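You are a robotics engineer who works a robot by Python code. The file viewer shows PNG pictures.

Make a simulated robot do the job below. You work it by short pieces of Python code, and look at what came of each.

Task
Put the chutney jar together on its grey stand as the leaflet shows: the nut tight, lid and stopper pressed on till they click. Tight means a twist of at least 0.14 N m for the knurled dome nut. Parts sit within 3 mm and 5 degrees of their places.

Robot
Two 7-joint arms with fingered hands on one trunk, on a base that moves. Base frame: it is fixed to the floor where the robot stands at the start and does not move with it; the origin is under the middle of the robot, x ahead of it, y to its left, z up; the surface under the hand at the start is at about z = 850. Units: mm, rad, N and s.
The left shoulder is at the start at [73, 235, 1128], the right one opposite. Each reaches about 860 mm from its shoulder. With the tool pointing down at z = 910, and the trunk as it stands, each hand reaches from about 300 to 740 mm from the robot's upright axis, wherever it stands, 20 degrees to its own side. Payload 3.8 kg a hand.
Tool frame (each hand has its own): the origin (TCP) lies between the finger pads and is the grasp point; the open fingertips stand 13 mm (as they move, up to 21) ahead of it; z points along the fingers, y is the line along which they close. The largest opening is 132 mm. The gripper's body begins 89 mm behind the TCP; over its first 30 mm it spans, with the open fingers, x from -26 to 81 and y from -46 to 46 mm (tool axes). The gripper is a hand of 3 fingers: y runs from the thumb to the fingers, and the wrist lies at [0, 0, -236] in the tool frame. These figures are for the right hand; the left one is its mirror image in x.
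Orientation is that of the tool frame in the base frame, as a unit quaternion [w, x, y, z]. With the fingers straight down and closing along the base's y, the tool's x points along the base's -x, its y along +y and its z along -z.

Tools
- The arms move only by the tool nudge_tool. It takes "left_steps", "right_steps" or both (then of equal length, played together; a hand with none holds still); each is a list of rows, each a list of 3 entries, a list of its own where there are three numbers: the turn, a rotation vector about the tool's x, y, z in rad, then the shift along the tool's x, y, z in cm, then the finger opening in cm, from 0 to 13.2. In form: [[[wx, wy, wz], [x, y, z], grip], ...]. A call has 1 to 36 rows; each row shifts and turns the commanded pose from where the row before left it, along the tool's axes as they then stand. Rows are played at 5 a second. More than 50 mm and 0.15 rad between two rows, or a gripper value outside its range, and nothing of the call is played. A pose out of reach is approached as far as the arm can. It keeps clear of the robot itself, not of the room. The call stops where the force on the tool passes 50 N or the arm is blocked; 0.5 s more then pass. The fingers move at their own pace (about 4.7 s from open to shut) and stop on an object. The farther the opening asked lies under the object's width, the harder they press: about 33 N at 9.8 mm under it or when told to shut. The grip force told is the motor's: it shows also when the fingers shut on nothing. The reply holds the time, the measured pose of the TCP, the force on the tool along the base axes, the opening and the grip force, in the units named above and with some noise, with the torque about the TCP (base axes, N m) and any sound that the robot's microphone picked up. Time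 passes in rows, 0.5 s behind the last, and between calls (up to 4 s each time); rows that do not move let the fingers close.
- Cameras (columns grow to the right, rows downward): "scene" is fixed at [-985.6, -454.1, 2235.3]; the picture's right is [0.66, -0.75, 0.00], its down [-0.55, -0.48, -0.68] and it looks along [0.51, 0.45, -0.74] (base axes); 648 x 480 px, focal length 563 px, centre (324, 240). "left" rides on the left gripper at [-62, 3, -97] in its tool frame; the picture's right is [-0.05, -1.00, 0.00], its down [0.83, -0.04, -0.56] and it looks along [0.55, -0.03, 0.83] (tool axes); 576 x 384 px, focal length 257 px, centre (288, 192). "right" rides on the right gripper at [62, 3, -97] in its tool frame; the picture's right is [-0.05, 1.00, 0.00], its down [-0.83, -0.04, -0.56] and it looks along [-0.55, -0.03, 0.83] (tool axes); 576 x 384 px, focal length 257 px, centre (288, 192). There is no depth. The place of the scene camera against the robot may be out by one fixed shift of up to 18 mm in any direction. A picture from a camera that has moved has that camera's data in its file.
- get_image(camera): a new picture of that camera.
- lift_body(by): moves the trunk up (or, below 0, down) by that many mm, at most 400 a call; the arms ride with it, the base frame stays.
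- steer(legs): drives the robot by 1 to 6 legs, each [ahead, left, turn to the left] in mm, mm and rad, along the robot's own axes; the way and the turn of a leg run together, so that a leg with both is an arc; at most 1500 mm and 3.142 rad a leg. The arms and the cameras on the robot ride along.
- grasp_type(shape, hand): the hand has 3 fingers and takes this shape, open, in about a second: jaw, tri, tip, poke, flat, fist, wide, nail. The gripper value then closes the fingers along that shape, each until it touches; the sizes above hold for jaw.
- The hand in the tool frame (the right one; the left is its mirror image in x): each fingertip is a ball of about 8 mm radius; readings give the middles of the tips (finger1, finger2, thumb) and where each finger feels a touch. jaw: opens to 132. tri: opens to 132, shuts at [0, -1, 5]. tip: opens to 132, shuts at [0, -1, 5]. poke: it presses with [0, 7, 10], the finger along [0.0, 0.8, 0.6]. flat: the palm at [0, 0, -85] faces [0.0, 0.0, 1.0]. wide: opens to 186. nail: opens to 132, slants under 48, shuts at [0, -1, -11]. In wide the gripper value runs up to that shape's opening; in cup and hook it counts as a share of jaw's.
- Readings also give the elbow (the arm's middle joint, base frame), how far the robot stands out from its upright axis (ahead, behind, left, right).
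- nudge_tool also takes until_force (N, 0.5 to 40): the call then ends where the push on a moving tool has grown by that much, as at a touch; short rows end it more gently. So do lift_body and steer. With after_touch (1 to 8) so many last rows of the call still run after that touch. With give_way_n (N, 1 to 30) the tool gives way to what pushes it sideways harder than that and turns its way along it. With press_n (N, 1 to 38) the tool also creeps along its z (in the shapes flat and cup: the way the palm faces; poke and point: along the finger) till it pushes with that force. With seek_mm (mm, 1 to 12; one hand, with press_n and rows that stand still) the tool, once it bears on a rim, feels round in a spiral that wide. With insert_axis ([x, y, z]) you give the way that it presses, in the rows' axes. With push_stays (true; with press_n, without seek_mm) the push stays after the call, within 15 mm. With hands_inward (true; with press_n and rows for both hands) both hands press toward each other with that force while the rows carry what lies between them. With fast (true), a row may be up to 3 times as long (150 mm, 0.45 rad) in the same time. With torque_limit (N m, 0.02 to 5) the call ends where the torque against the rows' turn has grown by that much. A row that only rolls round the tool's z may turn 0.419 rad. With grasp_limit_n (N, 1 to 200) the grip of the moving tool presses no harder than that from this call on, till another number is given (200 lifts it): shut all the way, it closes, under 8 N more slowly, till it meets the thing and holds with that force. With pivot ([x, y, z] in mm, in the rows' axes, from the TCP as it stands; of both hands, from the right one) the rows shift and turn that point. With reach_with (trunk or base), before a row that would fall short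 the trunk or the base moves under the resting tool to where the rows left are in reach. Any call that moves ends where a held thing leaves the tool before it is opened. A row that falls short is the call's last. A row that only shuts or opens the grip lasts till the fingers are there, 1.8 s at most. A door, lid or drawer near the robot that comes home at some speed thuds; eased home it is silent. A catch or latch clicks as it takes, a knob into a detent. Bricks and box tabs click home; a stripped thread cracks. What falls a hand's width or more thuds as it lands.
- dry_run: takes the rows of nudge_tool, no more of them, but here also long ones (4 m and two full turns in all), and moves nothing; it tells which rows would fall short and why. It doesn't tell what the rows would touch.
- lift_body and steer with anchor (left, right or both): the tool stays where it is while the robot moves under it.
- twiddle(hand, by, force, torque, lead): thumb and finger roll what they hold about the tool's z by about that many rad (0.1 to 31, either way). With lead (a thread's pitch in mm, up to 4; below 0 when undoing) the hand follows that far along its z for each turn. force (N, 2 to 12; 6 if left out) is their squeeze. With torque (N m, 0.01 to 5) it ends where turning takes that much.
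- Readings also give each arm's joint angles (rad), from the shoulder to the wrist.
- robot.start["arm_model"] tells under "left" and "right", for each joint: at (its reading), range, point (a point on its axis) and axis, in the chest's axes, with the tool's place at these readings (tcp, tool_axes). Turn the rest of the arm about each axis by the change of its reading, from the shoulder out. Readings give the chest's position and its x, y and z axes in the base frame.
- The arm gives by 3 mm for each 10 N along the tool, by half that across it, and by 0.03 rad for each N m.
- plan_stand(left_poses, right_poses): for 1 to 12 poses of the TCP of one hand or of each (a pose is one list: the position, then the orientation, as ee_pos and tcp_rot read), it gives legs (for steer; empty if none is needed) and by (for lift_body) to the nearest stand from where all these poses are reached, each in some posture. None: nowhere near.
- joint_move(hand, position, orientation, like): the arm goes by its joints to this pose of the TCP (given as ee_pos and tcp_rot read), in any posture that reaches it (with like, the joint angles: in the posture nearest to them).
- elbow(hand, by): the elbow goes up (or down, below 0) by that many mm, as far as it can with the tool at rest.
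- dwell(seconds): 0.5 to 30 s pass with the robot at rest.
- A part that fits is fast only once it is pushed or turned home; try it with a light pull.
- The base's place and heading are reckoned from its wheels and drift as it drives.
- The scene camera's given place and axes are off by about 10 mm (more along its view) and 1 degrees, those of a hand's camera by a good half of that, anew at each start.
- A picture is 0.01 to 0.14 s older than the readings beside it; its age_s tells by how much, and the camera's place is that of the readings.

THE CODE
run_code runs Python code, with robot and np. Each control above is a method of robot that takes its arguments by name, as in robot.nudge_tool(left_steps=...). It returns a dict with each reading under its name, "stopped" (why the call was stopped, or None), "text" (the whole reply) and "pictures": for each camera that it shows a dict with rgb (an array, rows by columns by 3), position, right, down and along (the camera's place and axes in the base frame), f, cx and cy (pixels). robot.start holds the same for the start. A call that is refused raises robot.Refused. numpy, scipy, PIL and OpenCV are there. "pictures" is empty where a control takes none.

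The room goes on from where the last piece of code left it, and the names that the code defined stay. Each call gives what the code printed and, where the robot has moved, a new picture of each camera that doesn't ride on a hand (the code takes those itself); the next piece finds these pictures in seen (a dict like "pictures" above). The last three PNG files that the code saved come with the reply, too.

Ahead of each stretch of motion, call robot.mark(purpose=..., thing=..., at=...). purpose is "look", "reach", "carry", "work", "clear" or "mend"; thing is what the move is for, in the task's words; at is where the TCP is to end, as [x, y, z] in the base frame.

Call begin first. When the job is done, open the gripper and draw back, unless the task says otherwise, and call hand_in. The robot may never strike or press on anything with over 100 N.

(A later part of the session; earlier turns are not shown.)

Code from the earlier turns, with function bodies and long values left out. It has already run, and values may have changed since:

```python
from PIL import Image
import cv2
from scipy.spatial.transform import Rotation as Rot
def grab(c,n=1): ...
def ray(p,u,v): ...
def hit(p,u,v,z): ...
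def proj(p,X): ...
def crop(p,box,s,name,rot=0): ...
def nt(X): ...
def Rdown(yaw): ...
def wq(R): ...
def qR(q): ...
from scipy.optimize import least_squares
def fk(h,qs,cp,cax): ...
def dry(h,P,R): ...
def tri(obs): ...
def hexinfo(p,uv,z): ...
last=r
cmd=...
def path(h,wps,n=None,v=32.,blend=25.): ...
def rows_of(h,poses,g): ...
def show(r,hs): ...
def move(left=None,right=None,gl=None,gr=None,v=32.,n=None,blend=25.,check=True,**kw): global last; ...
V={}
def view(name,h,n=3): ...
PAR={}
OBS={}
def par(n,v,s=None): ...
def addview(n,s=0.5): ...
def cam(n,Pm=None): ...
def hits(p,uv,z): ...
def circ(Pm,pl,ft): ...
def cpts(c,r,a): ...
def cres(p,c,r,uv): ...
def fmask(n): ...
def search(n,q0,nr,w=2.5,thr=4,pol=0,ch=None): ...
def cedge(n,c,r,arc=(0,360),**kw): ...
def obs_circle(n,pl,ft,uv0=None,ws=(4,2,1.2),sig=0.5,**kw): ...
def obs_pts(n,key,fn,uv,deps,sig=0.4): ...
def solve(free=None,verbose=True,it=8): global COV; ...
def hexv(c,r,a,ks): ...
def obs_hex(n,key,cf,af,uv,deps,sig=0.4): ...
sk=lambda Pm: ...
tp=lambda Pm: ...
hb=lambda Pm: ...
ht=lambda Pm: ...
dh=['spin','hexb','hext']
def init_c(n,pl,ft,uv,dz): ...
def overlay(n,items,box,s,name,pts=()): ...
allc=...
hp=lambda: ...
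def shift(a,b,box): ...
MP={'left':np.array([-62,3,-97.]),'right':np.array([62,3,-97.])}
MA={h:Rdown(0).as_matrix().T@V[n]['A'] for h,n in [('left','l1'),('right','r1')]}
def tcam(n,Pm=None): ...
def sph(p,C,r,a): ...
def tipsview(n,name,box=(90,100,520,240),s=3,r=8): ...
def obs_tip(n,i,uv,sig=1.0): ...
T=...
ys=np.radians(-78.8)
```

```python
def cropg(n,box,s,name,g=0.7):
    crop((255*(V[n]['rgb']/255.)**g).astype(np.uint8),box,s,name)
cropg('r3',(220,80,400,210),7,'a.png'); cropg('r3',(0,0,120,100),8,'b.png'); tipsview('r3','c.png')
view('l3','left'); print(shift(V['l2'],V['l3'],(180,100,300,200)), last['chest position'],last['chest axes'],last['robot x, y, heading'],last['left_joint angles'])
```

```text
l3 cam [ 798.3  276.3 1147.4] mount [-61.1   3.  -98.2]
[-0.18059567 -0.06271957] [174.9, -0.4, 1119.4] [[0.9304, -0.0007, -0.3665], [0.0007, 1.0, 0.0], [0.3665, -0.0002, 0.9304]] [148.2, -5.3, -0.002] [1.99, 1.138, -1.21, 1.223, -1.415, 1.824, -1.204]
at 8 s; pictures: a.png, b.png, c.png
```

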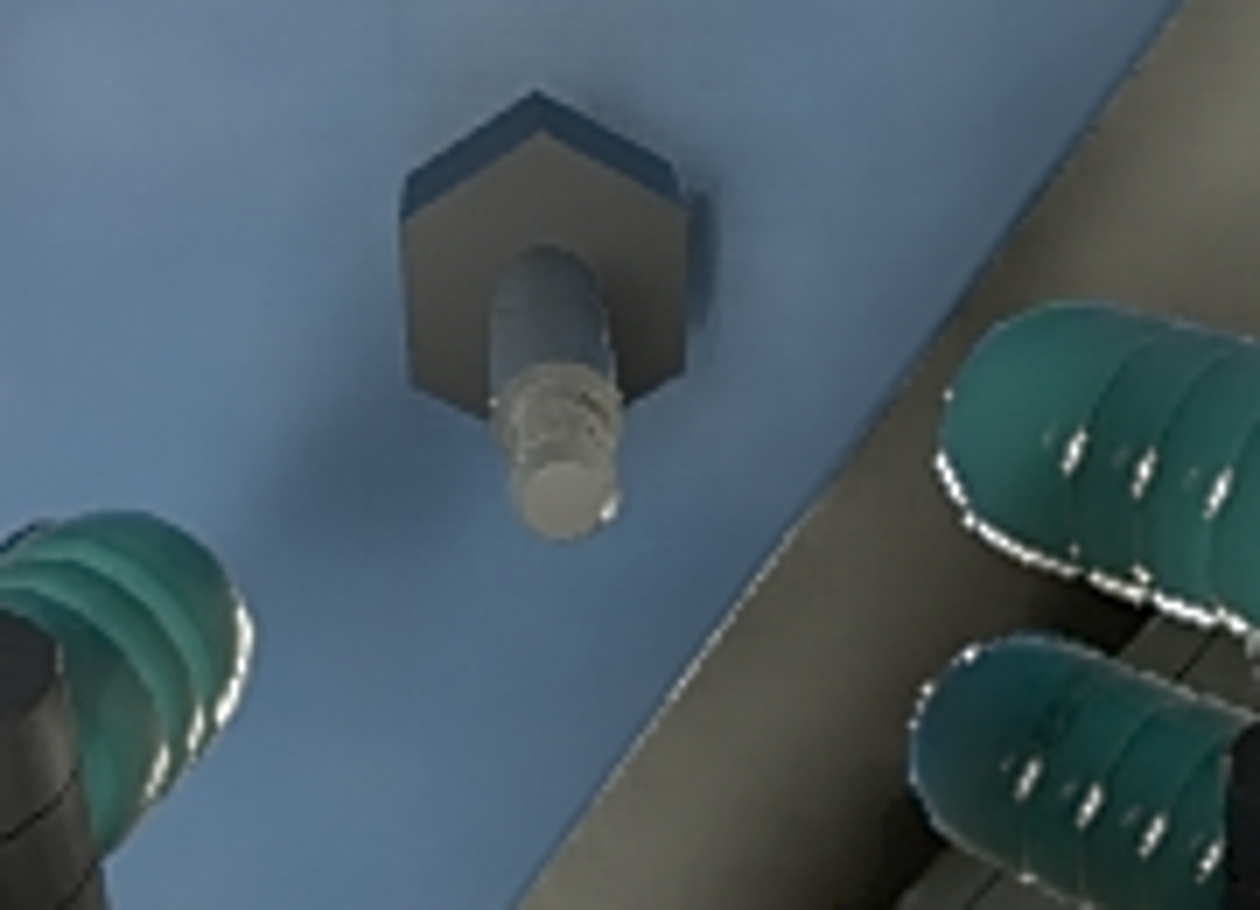

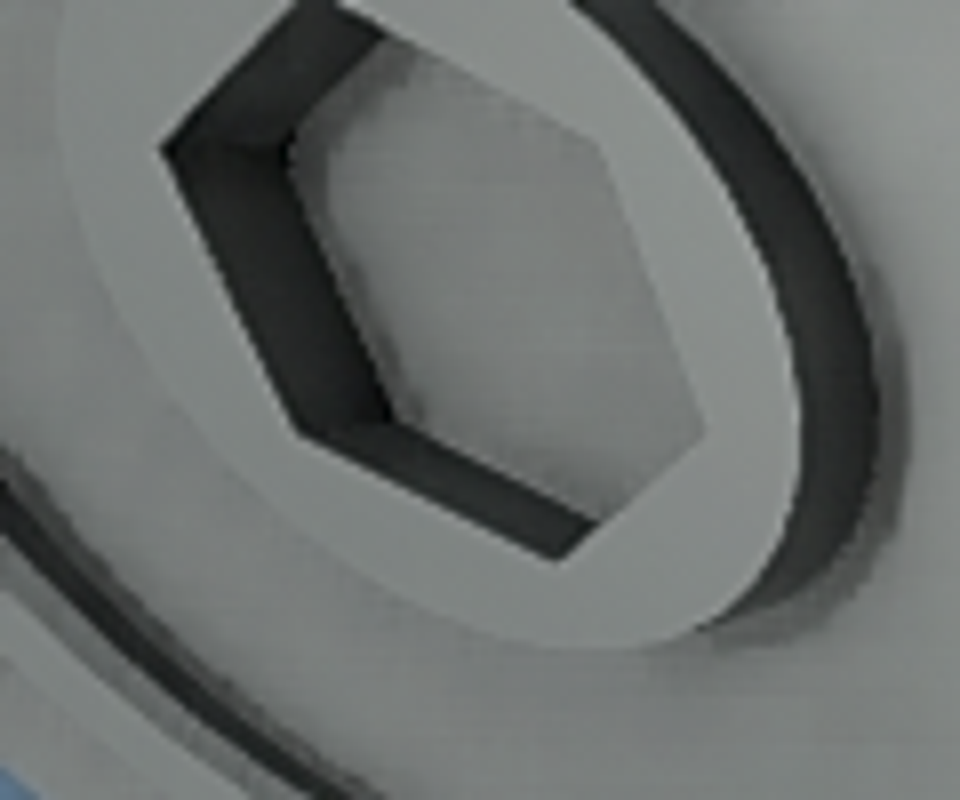

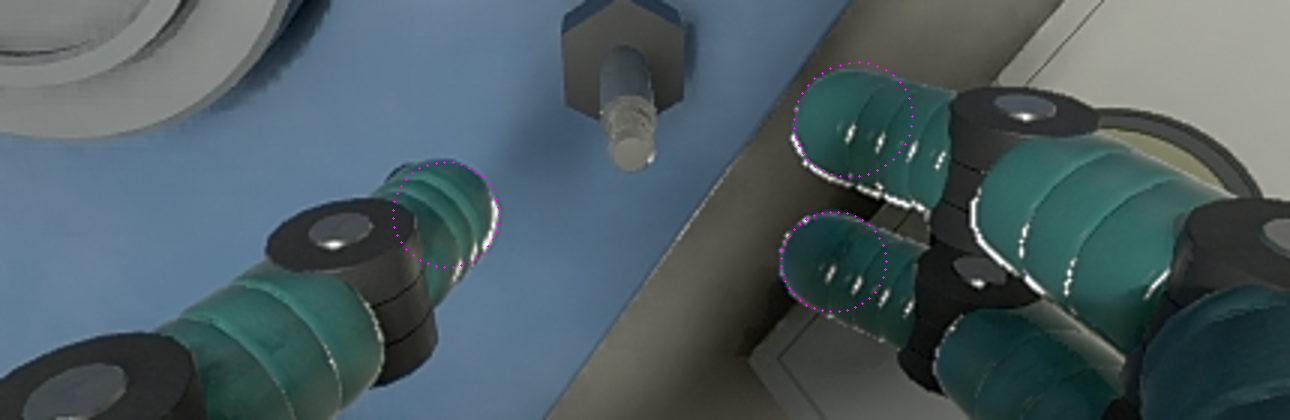

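```python
def cam(n,Pm=None):
    Pm=PAR if Pm is None else Pm; p=V[n]; c=Pm['cam_'+p['hand']]
    if 'A' not in p:
        A=np.stack([p['right'],p['down'],p['along']],1); U,_,Vt=np.linalg.svd(A); p['A']=U@Vt
    v=Pm.get('v_'+n,np.zeros(6)); A=cv2.Rodrigues(v[3:]*1e-3)[0]@p['A']; B=A@cv2.Rodrigues(c[:3].copy())[0]
    return dict(position=p['position']+A@c[3:6]+v[:3],right=B[:,0],down=B[:,1],along=B[:,2],f=p['f'],cx=p['cx'],cy=p['cy'],rgb=p['rgb'])
def addview(n,s=1.0,sr=1.5): par('v_'+n,np.zeros(6),list(np.ones(3)*s)+[sr]*3)
for n in ['R1','L1','r1','l1','r2','l2','r3']: addview(n)
addview('R0',[4,4,1],3); addview('L0',[4,4,1],3)
o=[220,80]
obs_hex('r3','ht',ht,'spin_a',np.array([(541,131),(688,209),(686,369),(412,384),(401,223)])/7+o,dh,0.3)
obs_hex('r3','hb',hb,'spin_a',np.array([(536,89),(671,163),(407,176)])/7+o,dh,0.3)
obs_pts('r3','tip',tp,np.array((564,501))/7+o,['spin','tip','mat'],0.3)
obs_hex('r3','sock',sk,'sock_a',np.array([(158,149),(296,432),(556,565),(707,431),(598,143)])/8,['stand','sock'],0.3)
for i,uv in enumerate([[(945,400),(985,332),(1045,302),(965,520)],[(911,750),(935,680),(995,640),(935,830)],[(252,630),(222,565),(170,520),(130,512)]]): obs_tip('r3',i,np.array(uv)/7+o)
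solve(verbose=False,it=15)
obs_circle('r3','stand','sboss',ws=(2,1.2),pol=-1,thr=2)
solve()
overlay('r3',allc,(0,0,576,384),2,'a.png',hp())
for z in [20,21,22]: print(z,hits(cam('r3'),np.array([(290,147),(392,420)])/8,PAR['mat'][0]+z)[:,:2]-PAR['stand'])
print(hexv(*sk(PAR),PAR['sock_a'][0],range(6))[:,:2]-PAR['stand'])
```

```text
r3 ht [1. 0. 5. 3. 2.] [[729.3, 66.5, 879.5], [743.7, 61.8, 879.5], [746.7, 46.9, 879.5], [721.0, 41.4, 879.5], [718.0, 56.6, 879.5]]
r3 hb [1. 0. 2.] [[729.2, 66.7, 863.6], [743.5, 61.8, 863.6], [717.9, 56.6, 863.6]]
r3 sock [2. 3. 4. 5. 0.] [[584.6, 86.6, 890.9], [587.2, 71.1, 890.9], [601.9, 65.1, 890.9], [614.4, 75.3, 890.9], [612.1, 91.0, 890.9]]
r3 stand sboss n 66 c [604.  81. 892.] r 21.07 rms 0.18
cam_left [ 0.0069  0.0079  0.0037 -0.8152 -0.1526 -2.7114] +- [0.0027 0.0028 0.0024 0.7055 0.6169 0.8947]
cam_right [ 0.005   0.0021 -0.0049 -7.7269  6.4811  1.8906] +- [0.0024 0.0018 0.0021 0.3471 0.4636 0.8623]
v_R1 [ 0.22  0.85 -0.3  -0.24 -0.31  0.95] +- [0.7 0.7 0.6 1.2 1.3 1. ]
v_L1 [ 0.03 -1.07  0.4  -0.6  -0.05  0.01] +- [0.6 0.6 0.6 1.2 1.3 1. ]
v_r1 [-0.9  -0.17  0.84  0.7   0.62 -0.39] +- [0.7 0.7 0.6 1.2 1.4 1.1]
v_l1 [-0.1  -0.35  0.91  0.19  0.28  0.54] +- [0.6 0.6 0.6 1.2 1.4 1. ]
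v_r2 [-0.21  0.25 -0.71 -0.28  0.64  0.19] +- [0.6 0.6 0.6 1.3 1.3 1.1]
v_l2 [-0.46  0.67 -0.17 -0.26 -0.16 -0.33] +- [0.7 0.6 0.6 1.3 1.4 1.2]
v_R0 [-1.23  1.35  0.11  0.3  -0.14  0.81] +- [1.9 1.7 0.9 2.8 2.7 2.8]
v_L0 [0. 0. 0. 0. 0. 0.] +- [4. 4. 1. 3. 3. 3.]
mat [864.59] +- [1.2]
stand [603.89  81.08] +- [0.6 0.5]
sock [27.39 15.56] +- [0.5 0.1]
sock_a [38.78] +- [0.2]
spin [734.02  52.08] +- [0.6 0.5]
hexb [-0.  14.9] +- [0.  0.1]
hext [15.86] +- [0.3]
spin_a [41.5] +- [0.3]
tip [59.96  3.  ] +- [ 0.5 50. ]
yel [655.23 318.43] +- [0.8 0.9]
yhole [8.05 4.5 ] +- [ 1.5 50. ]
white [740.39 223.5 ] +- [0.7 0.6]
whole [25.58  5.5 ] +- [ 0.9 50. ]
bowl [ 631.15 -134.67] +- [0.8 0.7]
bhole [1.44 5.5 ] +- [0.8 5. ]
srim [21.14 64.1 ] +- [50. 50.]
sring [20.29 44.03] +- [50. 50.]
sboss [27.33 21.09] +- [0.4 0.1]
wrim [36.2  53.48] +- [0.4 0.2]
wrimi [36.25 50.  ] +- [0.5 0.2]
wfloor [26.49 45.35] +- [0.5 0.2]
yrim [ 0.09 27.5 ] +- [0.8 0.1]
brim [52.96 52.83] +- [2.2 0.4]
green [737.53 107.65] +- [0.6 0.6]
gtop [19.57 18.32] +- [0.4 0.1]
red [717.61 379.26] +- [1.  1.1]
rtop [ 3.41 13.39] +- [0.8 0.1]
tipr [8.11] +- [0.3]
v_r3 [ 1.48 -0.25 -1.09 -0.19 -0.83 -0.61] +- [0.6 0.7 0.7 1.4 1.3 1.3]
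bad {('L1', 'sock'): 1.1, ('R1', 'tip'): 1.7, ('l2', 'hb'): 1.4, ('l2', 'ht'): 1.2}
20 [[-12.50209321   5.97729214]
 [-11.55683302  -9.53360787]]
21 [[-11.69478135   6.08853419]
 [-10.7554564   -9.32497372]]
22 [[-10.88746949   6.19977624]
 [ -9.95407978  -9.11633957]]
[[ 12.12871925   9.74463885]
 [ -2.37474517  15.37609841]
 [-14.50346442   5.63145956]
 [-12.12871925  -9.74463885]
 [  2.37474517 -15.37609841]
 [ 14.50346442  -5.63145956]]
at 8 s; pictures: a.png
```

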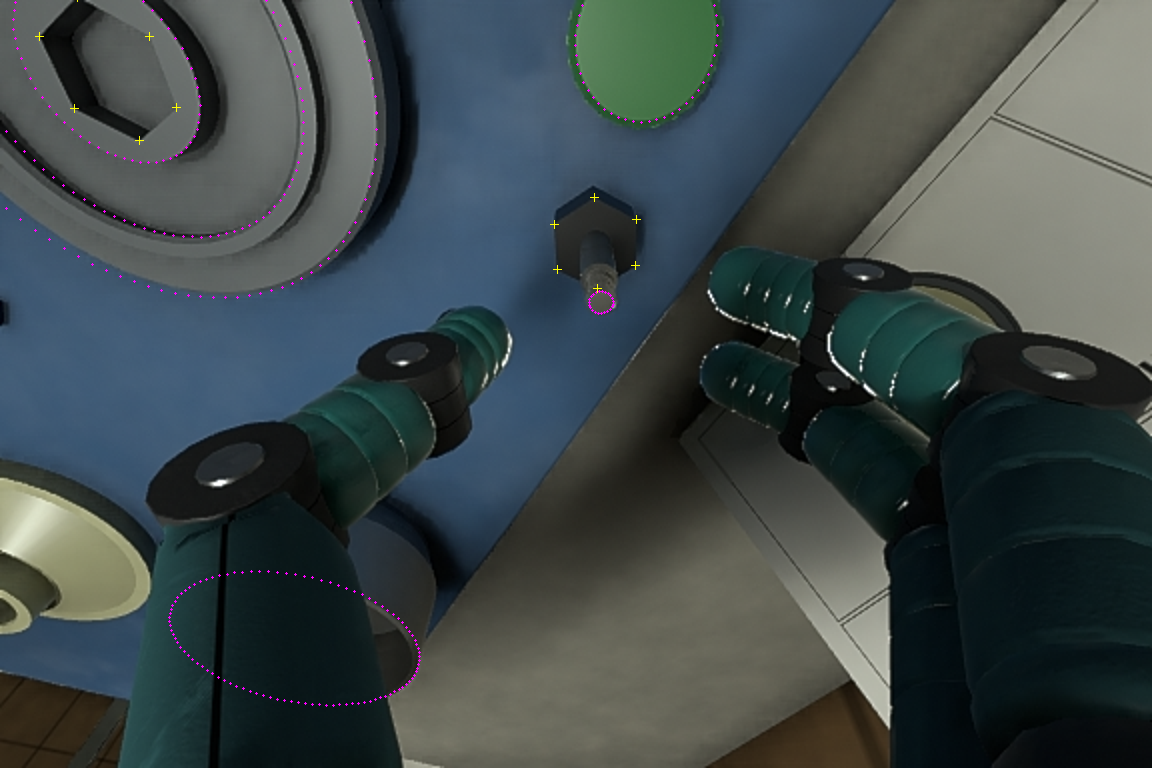

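```python
def toolpose(n):
    a=cam(n); b=tcam(n); M=lambda p:np.stack([p['right'],p['down'],p['along']],1)
    Rm=M(a)@M(b).T; return a['position']-Rm@b['position'],Rot.from_matrix(Rm)
def sync(n):
    h=V[n]['hand']; p,R=toolpose(n); print('sync',n,p.round(1),'was',cmd[h]['p'].round(1),'drot',(R*cmd[h]['R'].inv()).as_rotvec().round(4)); cmd[h]['p']=p
def grip(h,g,n=1,**kw):
    global last
    r=robot.nudge_tool(**{h+'_steps':[[[0,0,0],[0,0,0],g]]*n},**kw); last=r; cmd[h]['g']=g; show(r,[h]); return r
sync('r3')
ys=np.radians(41.5-120)
move(right=[([734.0,52.1,925],Rdown(ys)),([734.0,52.1,881],None)],v=20,blend=8)
view('r4','right'); addview('r4')
overlay('r4',allc,(180,90,420,290),5,'a.png',hp())
```

```text
sync r3 [735.6  50.9 944.8] was [734.7  51.6 945. ] drot [ 0.0005  0.002  -0.    ]
t 9.5 stopped None
  right pos [730.9, 53.3, 881.1] cmd [734.   52.1 881. ] rot [-0.001, 0.635, 0.773, -0.001] F [-0.2, -0.4, 0.0] T [-0.04, -0.01, -0.02] w 43.5 gf 0.1
    tips [[12.1, 29.6, 4.8], [-12.1, 29.9, 5.1], [-0.2, -30.5, 4.1]] elbow [536.8, -171.6, 1152.6] t=36 q [2.051, 0.33, -1.566, 0.88, 1.819, -1.426, 0.761]
  > right joints allow a turn about the tool's z of: [2.269, -3.665]
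r4 cam [723.  115.1 978. ] mount [ 62.2   4.  -96.9]
at 10 s; pictures: scene, a.png
```

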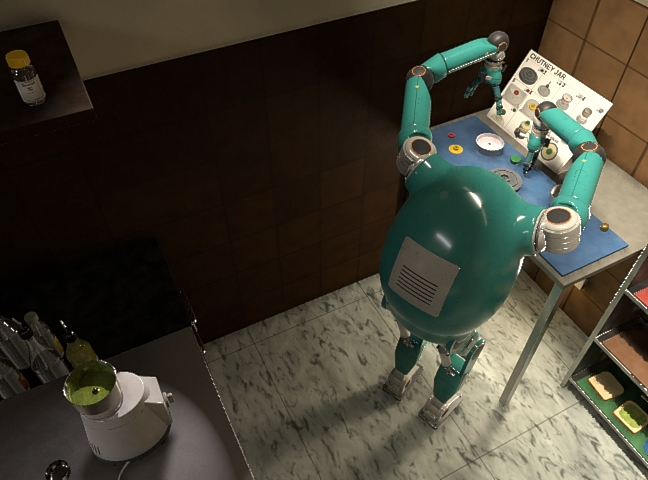

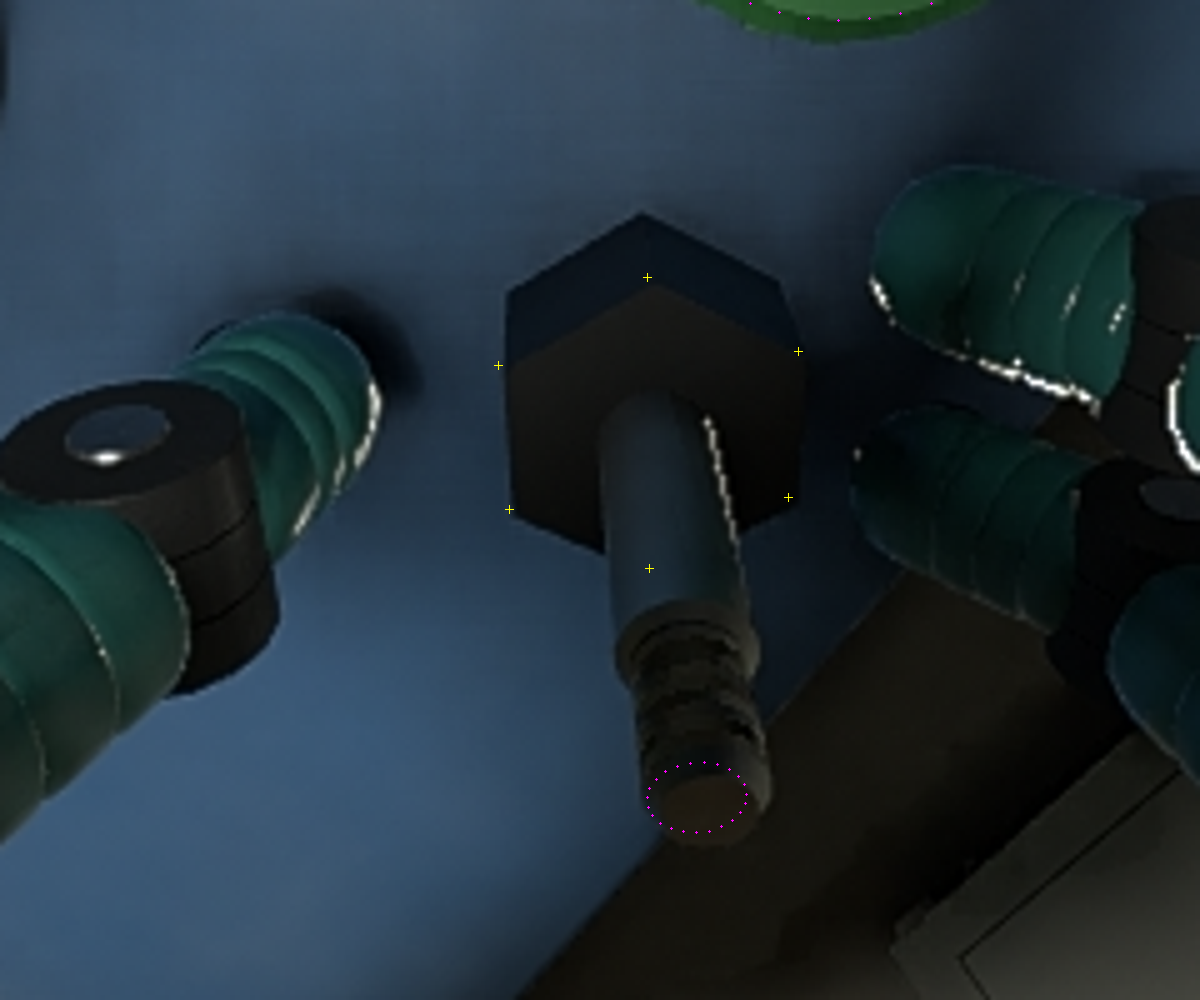

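```python
o=[180,90]
obs_hex('r4','ht',ht,'spin_a',np.array([(652,284),(806,360),(799,503),(513,515),(505,372)])/5+o,dh,0.4)
obs_hex('r4','hb',hb,'spin_a',np.array([(643,211),(778,283),(507,295)])/5+o,dh,0.4)
obs_pts('r4','tip',tp,np.array((706,810))/5+o,['spin','tip','mat'],0.4)
solve(verbose=['mat','spin','stand','cam_right','v_r3','v_r4','spin_a','hexb','tip'])
sync('r4')
pt,Rt=toolpose('r4'); print(Rt.inv().apply(hb(PAR)[0]-pt))
for n in ['r3','r4']: print(fk('right',V[n]['j'],np.array([174.9,-0.4,1119.4]),last['chest axes'])[0])
```

```text
r4 ht [1. 0. 5. 3. 2.] [[731.6, 66.2, 880.4], [746.0, 61.3, 880.4], [749.2, 46.9, 880.4], [723.3, 41.6, 880.4], [720.6, 56.2, 880.4]]
r4 hb [1. 0. 2.] [[731.7, 66.6, 864.6], [746.0, 61.5, 864.6], [720.3, 56.4, 864.6]]
cam_right [ 0.0042  0.0021 -0.0049 -7.7291  6.385   1.9484] +- [0.0023 0.0017 0.0021 0.3329 0.4541 0.8327]
mat [864.91] +- [1.1]
stand [604.11  81.01] +- [0.5 0.5]
spin [734.18  52.04] +- [0.6 0.5]
hexb [-0.  14.9] +- [0.  0.1]
spin_a [41.49] +- [0.2]
tip [59.87  3.  ] +- [ 0.4 50. ]
v_r3 [ 1.63 -0.25 -0.81 -0.12 -0.9  -0.59] +- [0.5 0.6 0.6 1.4 1.3 1.3]
v_r4 [-0.33  0.01 -0.56 -0.09  0.25 -0.02] +- [0.6 0.6 0.7 1.5 1.3 1.5]
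bad {('L1', 'sock'): 1.1, ('R1', 'tip'): 1.7, ('l2', 'hb'): 1.4, ('l2', 'ht'): 1.2}
sync r4 [731.4  53.7 880.4] was [734.   52.1 881. ] drot [ 0.0002  0.0031 -0.0057]
[-2.19256437  2.40745853 15.47691382]
[734.87379467  50.23593745 945.30397929]
[730.75993551  52.97512361 881.37167175]
at 10 s; pictures: none, as the robot has not moved
```

```python
view('r4b','right'); print(shift(V['r4'],V['r4b'],(270,125,350,200)), V['r4b']['right'],V['r4']['right'])
print(robot.dry_run(right_steps=[[[0,0,0],[0,0,0],4.4]])['text'])
print(pt+Rt.apply(V['r4']['tips']))
```

```text
r4b cam [723.  115.1 978. ] mount [ 62.2   4.  -96.9]
[ 0.01624445 -0.00832633] [ 0.9898  0.1429 -0.0023] [ 0.9898  0.1429 -0.0023]
every row is in reach
right fingertips at the last pose, as now bent (base frame): [[759.0, 71.0, 875.0], [764.0, 47.0, 875.0], [702.0, 47.0, 876.0]]
[[758.12548517  71.33165063 875.51841779]
 [763.10736366  47.64836182 875.19792165]
 [701.549611    47.62074212 876.38633446]]
at 10 s; pictures: scene
```

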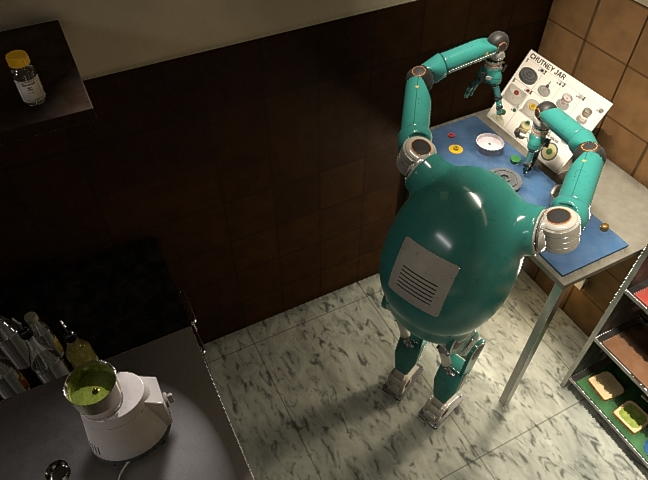

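```python
def cmdpos(h):
    d=robot.dry_run(**{h+'_steps':[[[0,0,0],[0,0,0],cmd[h]['g']]]}); k=[k for k in d if k.startswith(h+' fingertips')][0]
    return (np.array(d[k])-cmd[h]['R'].apply(np.array(last[h+'_fingertips']))).mean(0)
move(right=[([733.9,52.2,881],None)],n=2,gr=3.6,grasp_limit_n=18)
grip('right',0,n=2)
view('r5','right'); addview('r5'); print(cmdpos('right'))
overlay('r5',allc,(180,90,420,290),5,'a.png',hp())
```

```text
t 10.4 stopped None
  right pos [734.1, 50.7, 882.2] cmd [733.9  52.2 881. ] rot [-0.001, 0.635, 0.773, -0.001] F [0.1, -0.4, -0.4] T [0.01, 0.0, 0.0] w 33.8 gf 0.0
    tips [[12.0, 24.4, 4.5], [-11.5, 23.8, 5.5], [0.2, -24.2, 3.7]] elbow [536.8, -171.6, 1152.6] t=36 q [2.051, 0.33, -1.564, 0.866, 1.82, -1.429, 0.747]
  > right joints allow a turn about the tool's z of: [2.269, -3.665]
t 11.8 stopped None
  right pos [734.0, 50.6, 881.9] cmd [733.9  52.2 881. ] rot [-0.001, 0.635, 0.773, -0.001] F [0.3, 0.3, -0.1] T [-0.03, 0.02, 0.01] w 20.4 gf 18.3
    tips [[12.1, 17.3, 5.0], [-12.0, 19.2, 4.7], [0.4, -16.3, 2.5]] elbow [536.8, -171.6, 1152.6] t=36 q [2.051, 0.33, -1.564, 0.866, 1.819, -1.429, 0.747]
  > left_mean force: [0.11, -0.06, 0.01]
  > right_mean force: [-0.07, -0.2, 0.22]
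  > right_touch: [[6.8, 14.8, 4.7], [-8.4, 14.6, 4.6], [0.1, -10.5, 4.4]]
  > right joints allow a turn about the tool's z of: [2.269, -3.665]
r5 cam [724.4 113.6 979.3] mount [ 63.7   2.5 -97.4]
[734.43506831  51.49426846 880.73333333]
at 12 s; pictures: scene, a.png
```

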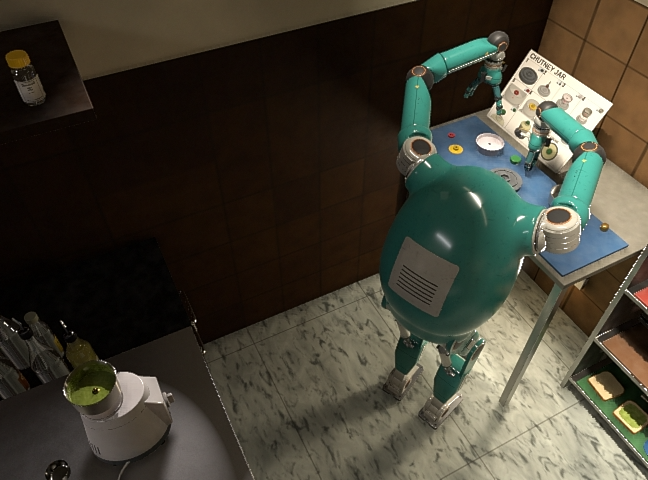

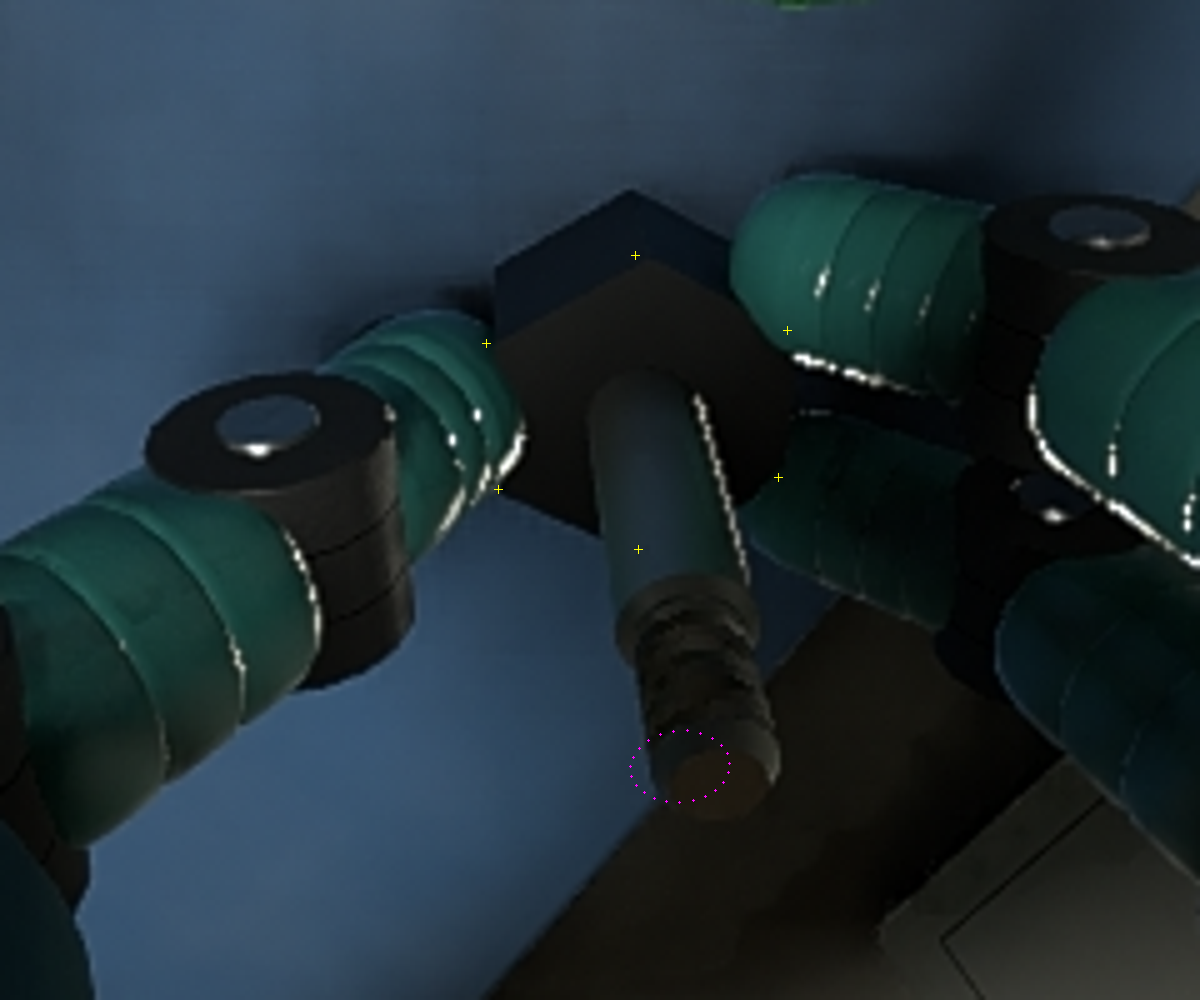

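```python
robot.mark(purpose="carry",thing="spindle",at=[603,81,905])
yk=np.radians(38.8-120)
move(right=[([732,53,935],None),([603,81,935],Rdown(yk)),([603,81,922],None)],v=26,blend=20)
view('r6','right'); addview('r6'); print(cmdpos('right'))
overlay('r6',allc,(0,0,576,384),2,'a.png',hp()); cropg('r6',(220,90,400,270),6,'b.png')
```

```text
t 14.1 stopped None
  right pos [604.4, 80.7, 923.3] cmd [603.  81. 922.] rot [-0.001, 0.649, 0.761, -0.001] F [-0.9, -0.8, -0.7] T [-0.02, 0.01, 0.0] w 20.4 gf 17.7
    tips [[12.1, 17.3, 5.0], [-12.0, 19.2, 4.7], [0.4, -16.3, 2.5]] elbow [533.0, -205.8, 1209.9] t=3 q [2.189, 0.483, -1.553, 1.487, 1.859, -1.377, 1.267]
  > right_touch: [[6.6, 14.9, 4.7], [-8.2, 14.9, 4.5], [0.2, -11.4, 4.2]]
  > right joints allow a turn about the tool's z of: [2.269, -4.189]
r6 cam [ 598.1  142.1 1021.7] mount [ 61.6   3.2 -98.4]
[603.70475987  80.13852397 921.73333333]
at 14 s; pictures: scene, a.png, b.png
```

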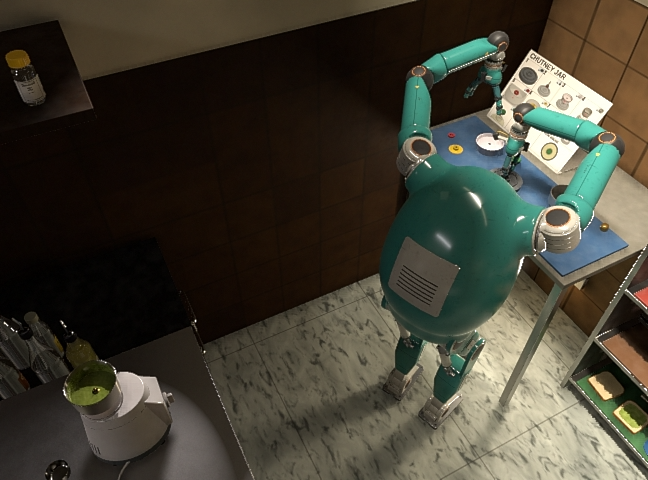

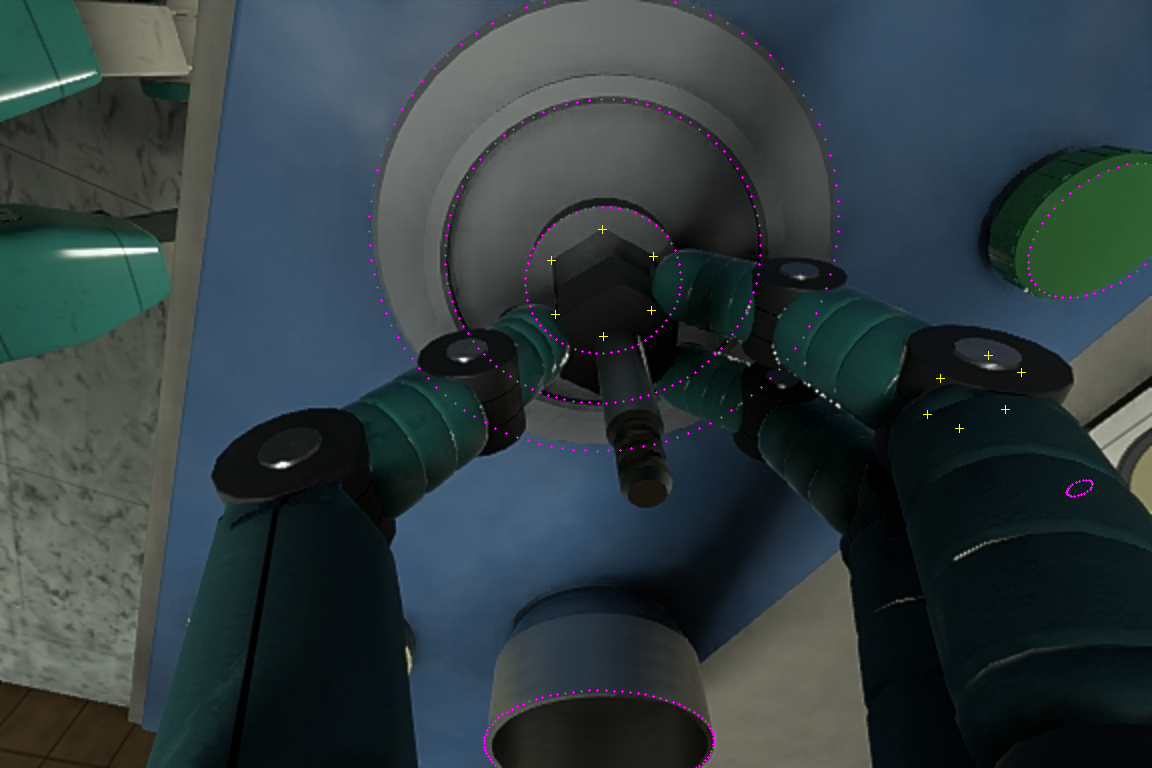

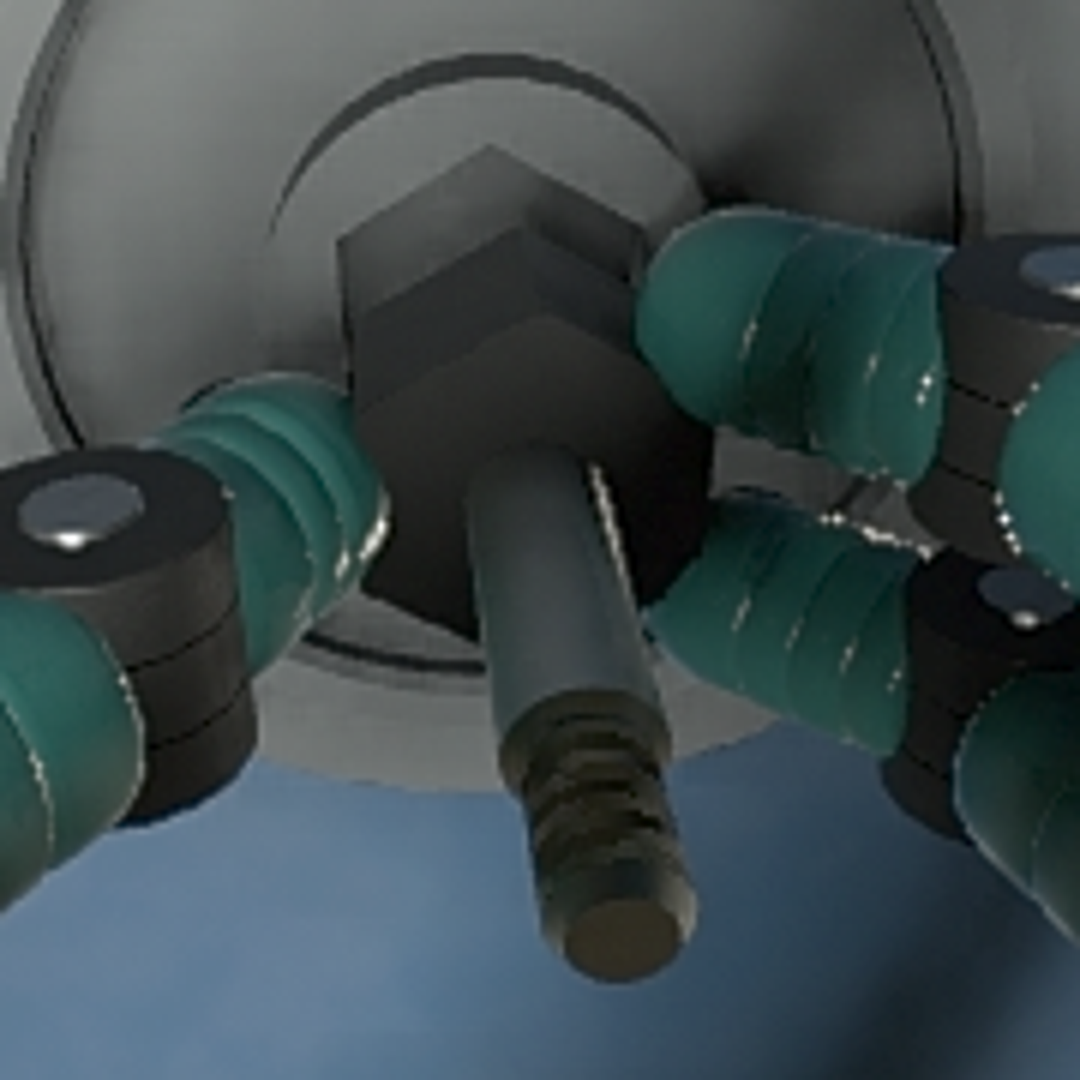

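```python
o=[220,90]
obs_hex('r6','sock',sk,'sock_a',np.array([(490,143),(336,239),(643,229)])/6+o,['stand','sock'],0.3)
obs_circle('r6','stand','sboss',ws=(1.5,1.2),pol=-1,thr=4,arc=(45,155))
solve(verbose=['mat','stand','v_r6','sock','sock_a'])
sync('r6')
pc=tcam('r6'); uv=np.array([(524,223),(356,316),(537,312),(357,413),(361,591),(622,940)])/6+o
M=np.array([[14.9,0,0],[7.45,-12.9,0],[14.9,0,-15.9],[7.45,-12.9,-15.9],[-7.45,-12.9,-15.9],[0,0,-59.9]])
s=least_squares(lambda x:np.r_[(proj(pc,Rot.from_rotvec(x[3:]).apply(M)+x[:3])-uv).ravel()/0.4,(x[2]-15.7)/0.8],[0,1,16,0,0,0]); print(s.x.round(3),s.fun.round(1))
pt,Rt=toolpose('r6'); hbw=pt+Rt.apply(s.x[:3]); Rw=Rt*Rot.from_rotvec(s.x[3:]); print(hbw,Rw.apply([0,0,1]),np.degrees(np.arctan2(*Rw.apply([1,0,0])[1::-1]))%60, sk(PAR))
```

```text
r6 sock [1. 2. 0.] [[602.0, 96.8, 892.2], [589.7, 87.0, 892.2], [616.3, 90.9, 892.2]]
r6 stand sboss n 31 c [604.3  81.5 892.2] r 20.87 rms 0.14
mat [864.85] +- [1.1]
stand [604.14  81.05] +- [0.5 0.5]
sock [27.27 15.56] +- [0.4 0.1]
sock_a [38.71] +- [0.2]
v_r6 [-0.15 -0.14  0.17 -0.04  0.06  0.14] +- [0.5 0.5 0.7 1.5 1.5 1.5]
bad {('L1', 'sock'): 1.1, ('R1', 'tip'): 1.7, ('l2', 'hb'): 1.4, ('l2', 'ht'): 1.2}
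sync r6 [604.4  80.3 924.8] was [603.  81. 922.] drot [0.0009 0.0026 0.0036]
[ 0.18   1.149 16.209  0.03   0.016  0.031] [-1.4  0.8 -0.3  1.7  2.  -1.5 -0.5 -0.4  0.6 -1.3 -0.4  0.7  0.6]
[605.51146204  80.72205932 908.58062272] [-0.03492025  0.01225066 -0.99931501] 37.190532318574526 (array([604.14063588,  81.04655174, 892.12708729]), np.float64(15.564538889321035))
at 14 s; pictures: none, as the robot has not moved
```

```python
off=s.x[:3].copy(); Rin=Rot.from_rotvec([0.03,0.012,0.02])
Rg=Rdown(yk)*Rin.inv(); cmd['right']['R']=Rt
tgt=lambda z: np.array([604.14,81.05,z])-Rg.apply(off)
move(right=[(tgt(897),Rg),(tgt(888),None)],n=7,blend=2,until_force=3)
view('r7','right'); addview('r7'); print(cmdpos('right'))
overlay('r7',allc,(220,90,400,270),6,'a.png',hp())
```

```text
t 16.1 stopped stopped in row 7 (right hand): the force on the tool changed by as much as was asked; the commanded pose now lies on the row's line, as far along as the tool got
  right pos [603.5, 80.8, 904.7] cmd [602.5  80.8 904.2] rot [0.014, 0.646, 0.763, 0.009] F [0.4, 0.0, 0.8] T [-0.01, -0.03, 0.01] w 20.1 gf 18.2
    tips [[12.1, 17.3, 5.0], [-11.9, 18.0, 4.8], [0.0, -17.0, 4.5]] elbow [535.7, -202.4, 1202.4] t=7 q [2.169, 0.473, -1.576, 1.525, 1.798, -1.337, 1.304]
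  > right_touch: [[6.9, 13.5, 4.8], [-7.8, 13.8, 5.8], [0.2, -11.5, 3.4]]
  > right joints allow a turn about the tool's z of: [1.745, -4.189]
  > stopped in row 7 (right hand): the force on the tool changed by as much as was asked; the commanded pose now lies on the row's line, as far along as the tool got
r7 cam [ 592.5  142.6 1002.8] mount [ 61.8   2.5 -98.7]
[602.18900975  80.57991877 904.58277452]
at 16 s; pictures: scene, a.png
```

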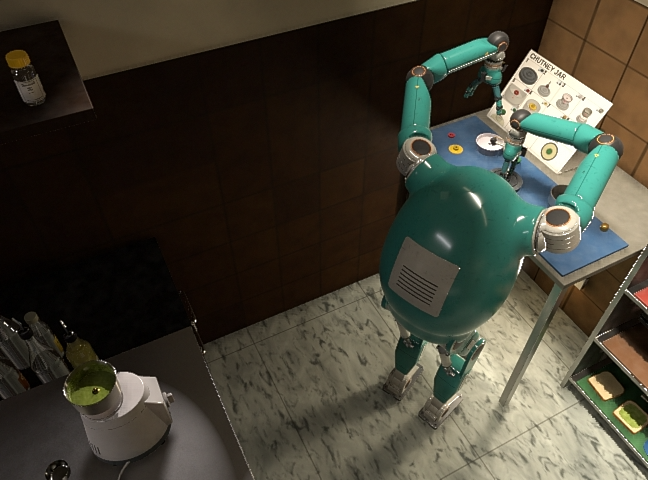

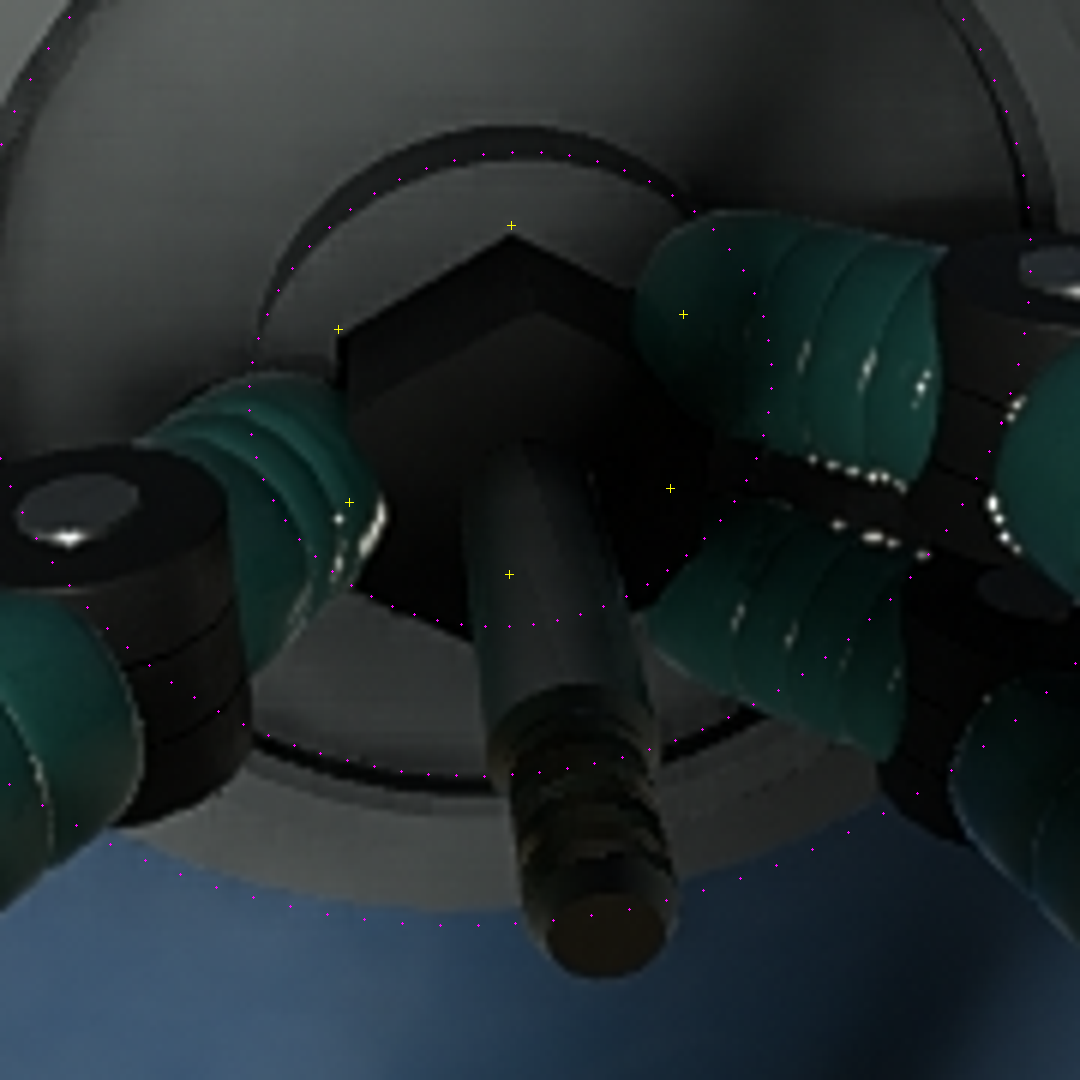

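```python
robot.mark(purpose="clear",thing="spindle",at=[603,81,975])
cmd['right']['p']=np.array([602.6,80.7,904.6])
move(right=[([602.8,80.7,905.8],None)],n=2,gr=4.0)
view('r8','right'); addview('r8')
par('spin2',[604.14,81.05,882.3])
overlay('r8',[('stand','sboss'),('spin2','tip')],(220,90,400,270),6,'a.png',hp())
```

```text
t 17.4 stopped None
  right pos [602.8, 80.7, 904.7] cmd [602.8  80.7 905.8] rot [0.014, 0.646, 0.763, 0.009] F [0.1, -0.1, -0.1] T [0.0, 0.02, -0.03] w 40.1 gf 0.1
    tips [[12.0, 28.0, 4.8], [-11.9, 28.2, 5.8], [0.5, -29.0, 4.1]] elbow [535.7, -202.4, 1202.4] t=7 q [2.171, 0.473, -1.576, 1.524, 1.798, -1.339, 1.304]
  > right joints allow a turn about the tool's z of: [1.745, -4.189]
r8 cam [ 592.4  142.6 1003.3] mount [ 61.8   3.1 -99.2]
at 17 s; pictures: scene, a.png
```

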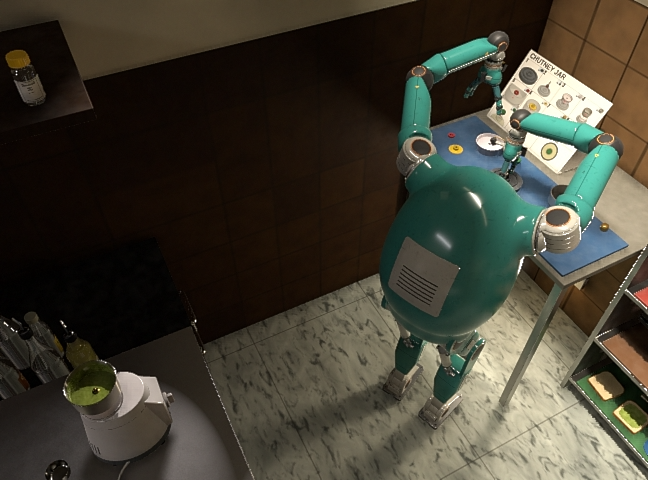

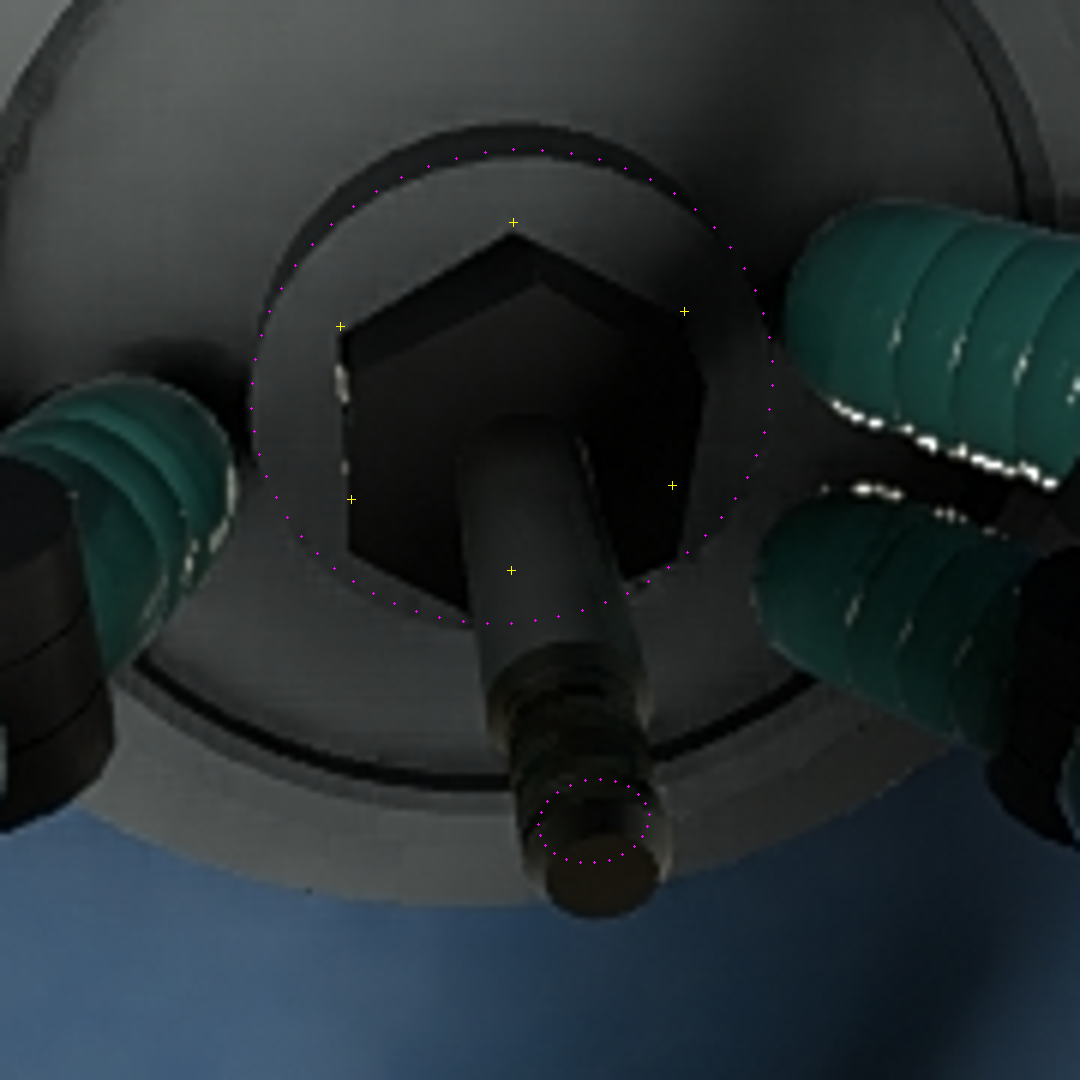

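```python
o=[220,90]
obs_hex('r8','sock',sk,'sock_a',np.array([(513,232),(339,335)])/6+o,['stand','sock'],0.5)
obs_circle('r8','stand','sboss',ws=(2,1.2),pol=-1,thr=2,arc=(0,260))
solve(verbose=['mat','stand','v_r8','sock','sock_a','sboss'])
pc=cam('r8'); uv=np.array([(536,281),(352,374),(349,550),(680,559),(706,385),(602,876)])/6+o
M=np.r_[hexv(np.array([0,0,15.9]),14.9,38.7,[1,2,3,5,0]),[[0,0,59.9]]]
s=least_squares(lambda x:np.r_[(proj(pc,Rot.from_rotvec(x[3:]).apply(M)+x[:3])-uv).ravel()/0.4,(x[:2]-PAR['stand'])/0.6],[604,81,883,0,0,0]); print(s.x.round(3),s.fun.round(1))
# socket depth from earlier views
for n,uvs,ks in [('r3',np.array([(290,147),(392,420)])/8,[2,3]),('R1',np.array([(635,302),(570,398)])/7+[430,0],[1,0]),('L1',np.array([(590,560),(524,645)])/7+[350,50],[4,3])]:
    print(n,least_squares(lambda d:(proj(cam(n),hexv(*sk(PAR),38.7,ks)-[0,0,d[0]])-uvs).ravel(),[8]).x)
print(sk(PAR))
```

```text
r8 sock [1. 2.] [[601.9, 95.7, 892.1], [589.6, 86.0, 892.1]]
r8 stand sboss n 42 c [604.2  80.3 892.1] r 21.24 rms 0.17
mat [865.01] +- [1.]
stand [604.14  80.99] +- [0.5 0.5]
sock [27.29 15.56] +- [0.4 0.1]
sock_a [38.72] +- [0.2]
sboss [27.24 21.08] +- [0.4 0.1]
v_r8 [ 0.07  0.31 -0.49  0.15 -0.02  0.01] +- [0.5 0.5 0.6 1.5 1.5 1.5]
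bad {('L1', 'sock'): 1.1, ('R1', 'tip'): 1.7, ('l2', 'hb'): 1.4, ('l2', 'ht'): 1.2}
[603.953  81.481 886.554  -0.008  -0.002  -0.072] [ 1.2  0.2  0.1  0.5 -0.3  0.8 -0.7 -0.5  0.  -0.6 -0.3 -0.2 -0.3  0.8]
r3 [9.06993042]
R1 [5.45428655]
L1 [7.32309315]
(array([604.13939409,  80.98663446, 892.2933468 ]), np.float64(15.556776754107837))
at 17 s; pictures: none, as the robot has not moved
```

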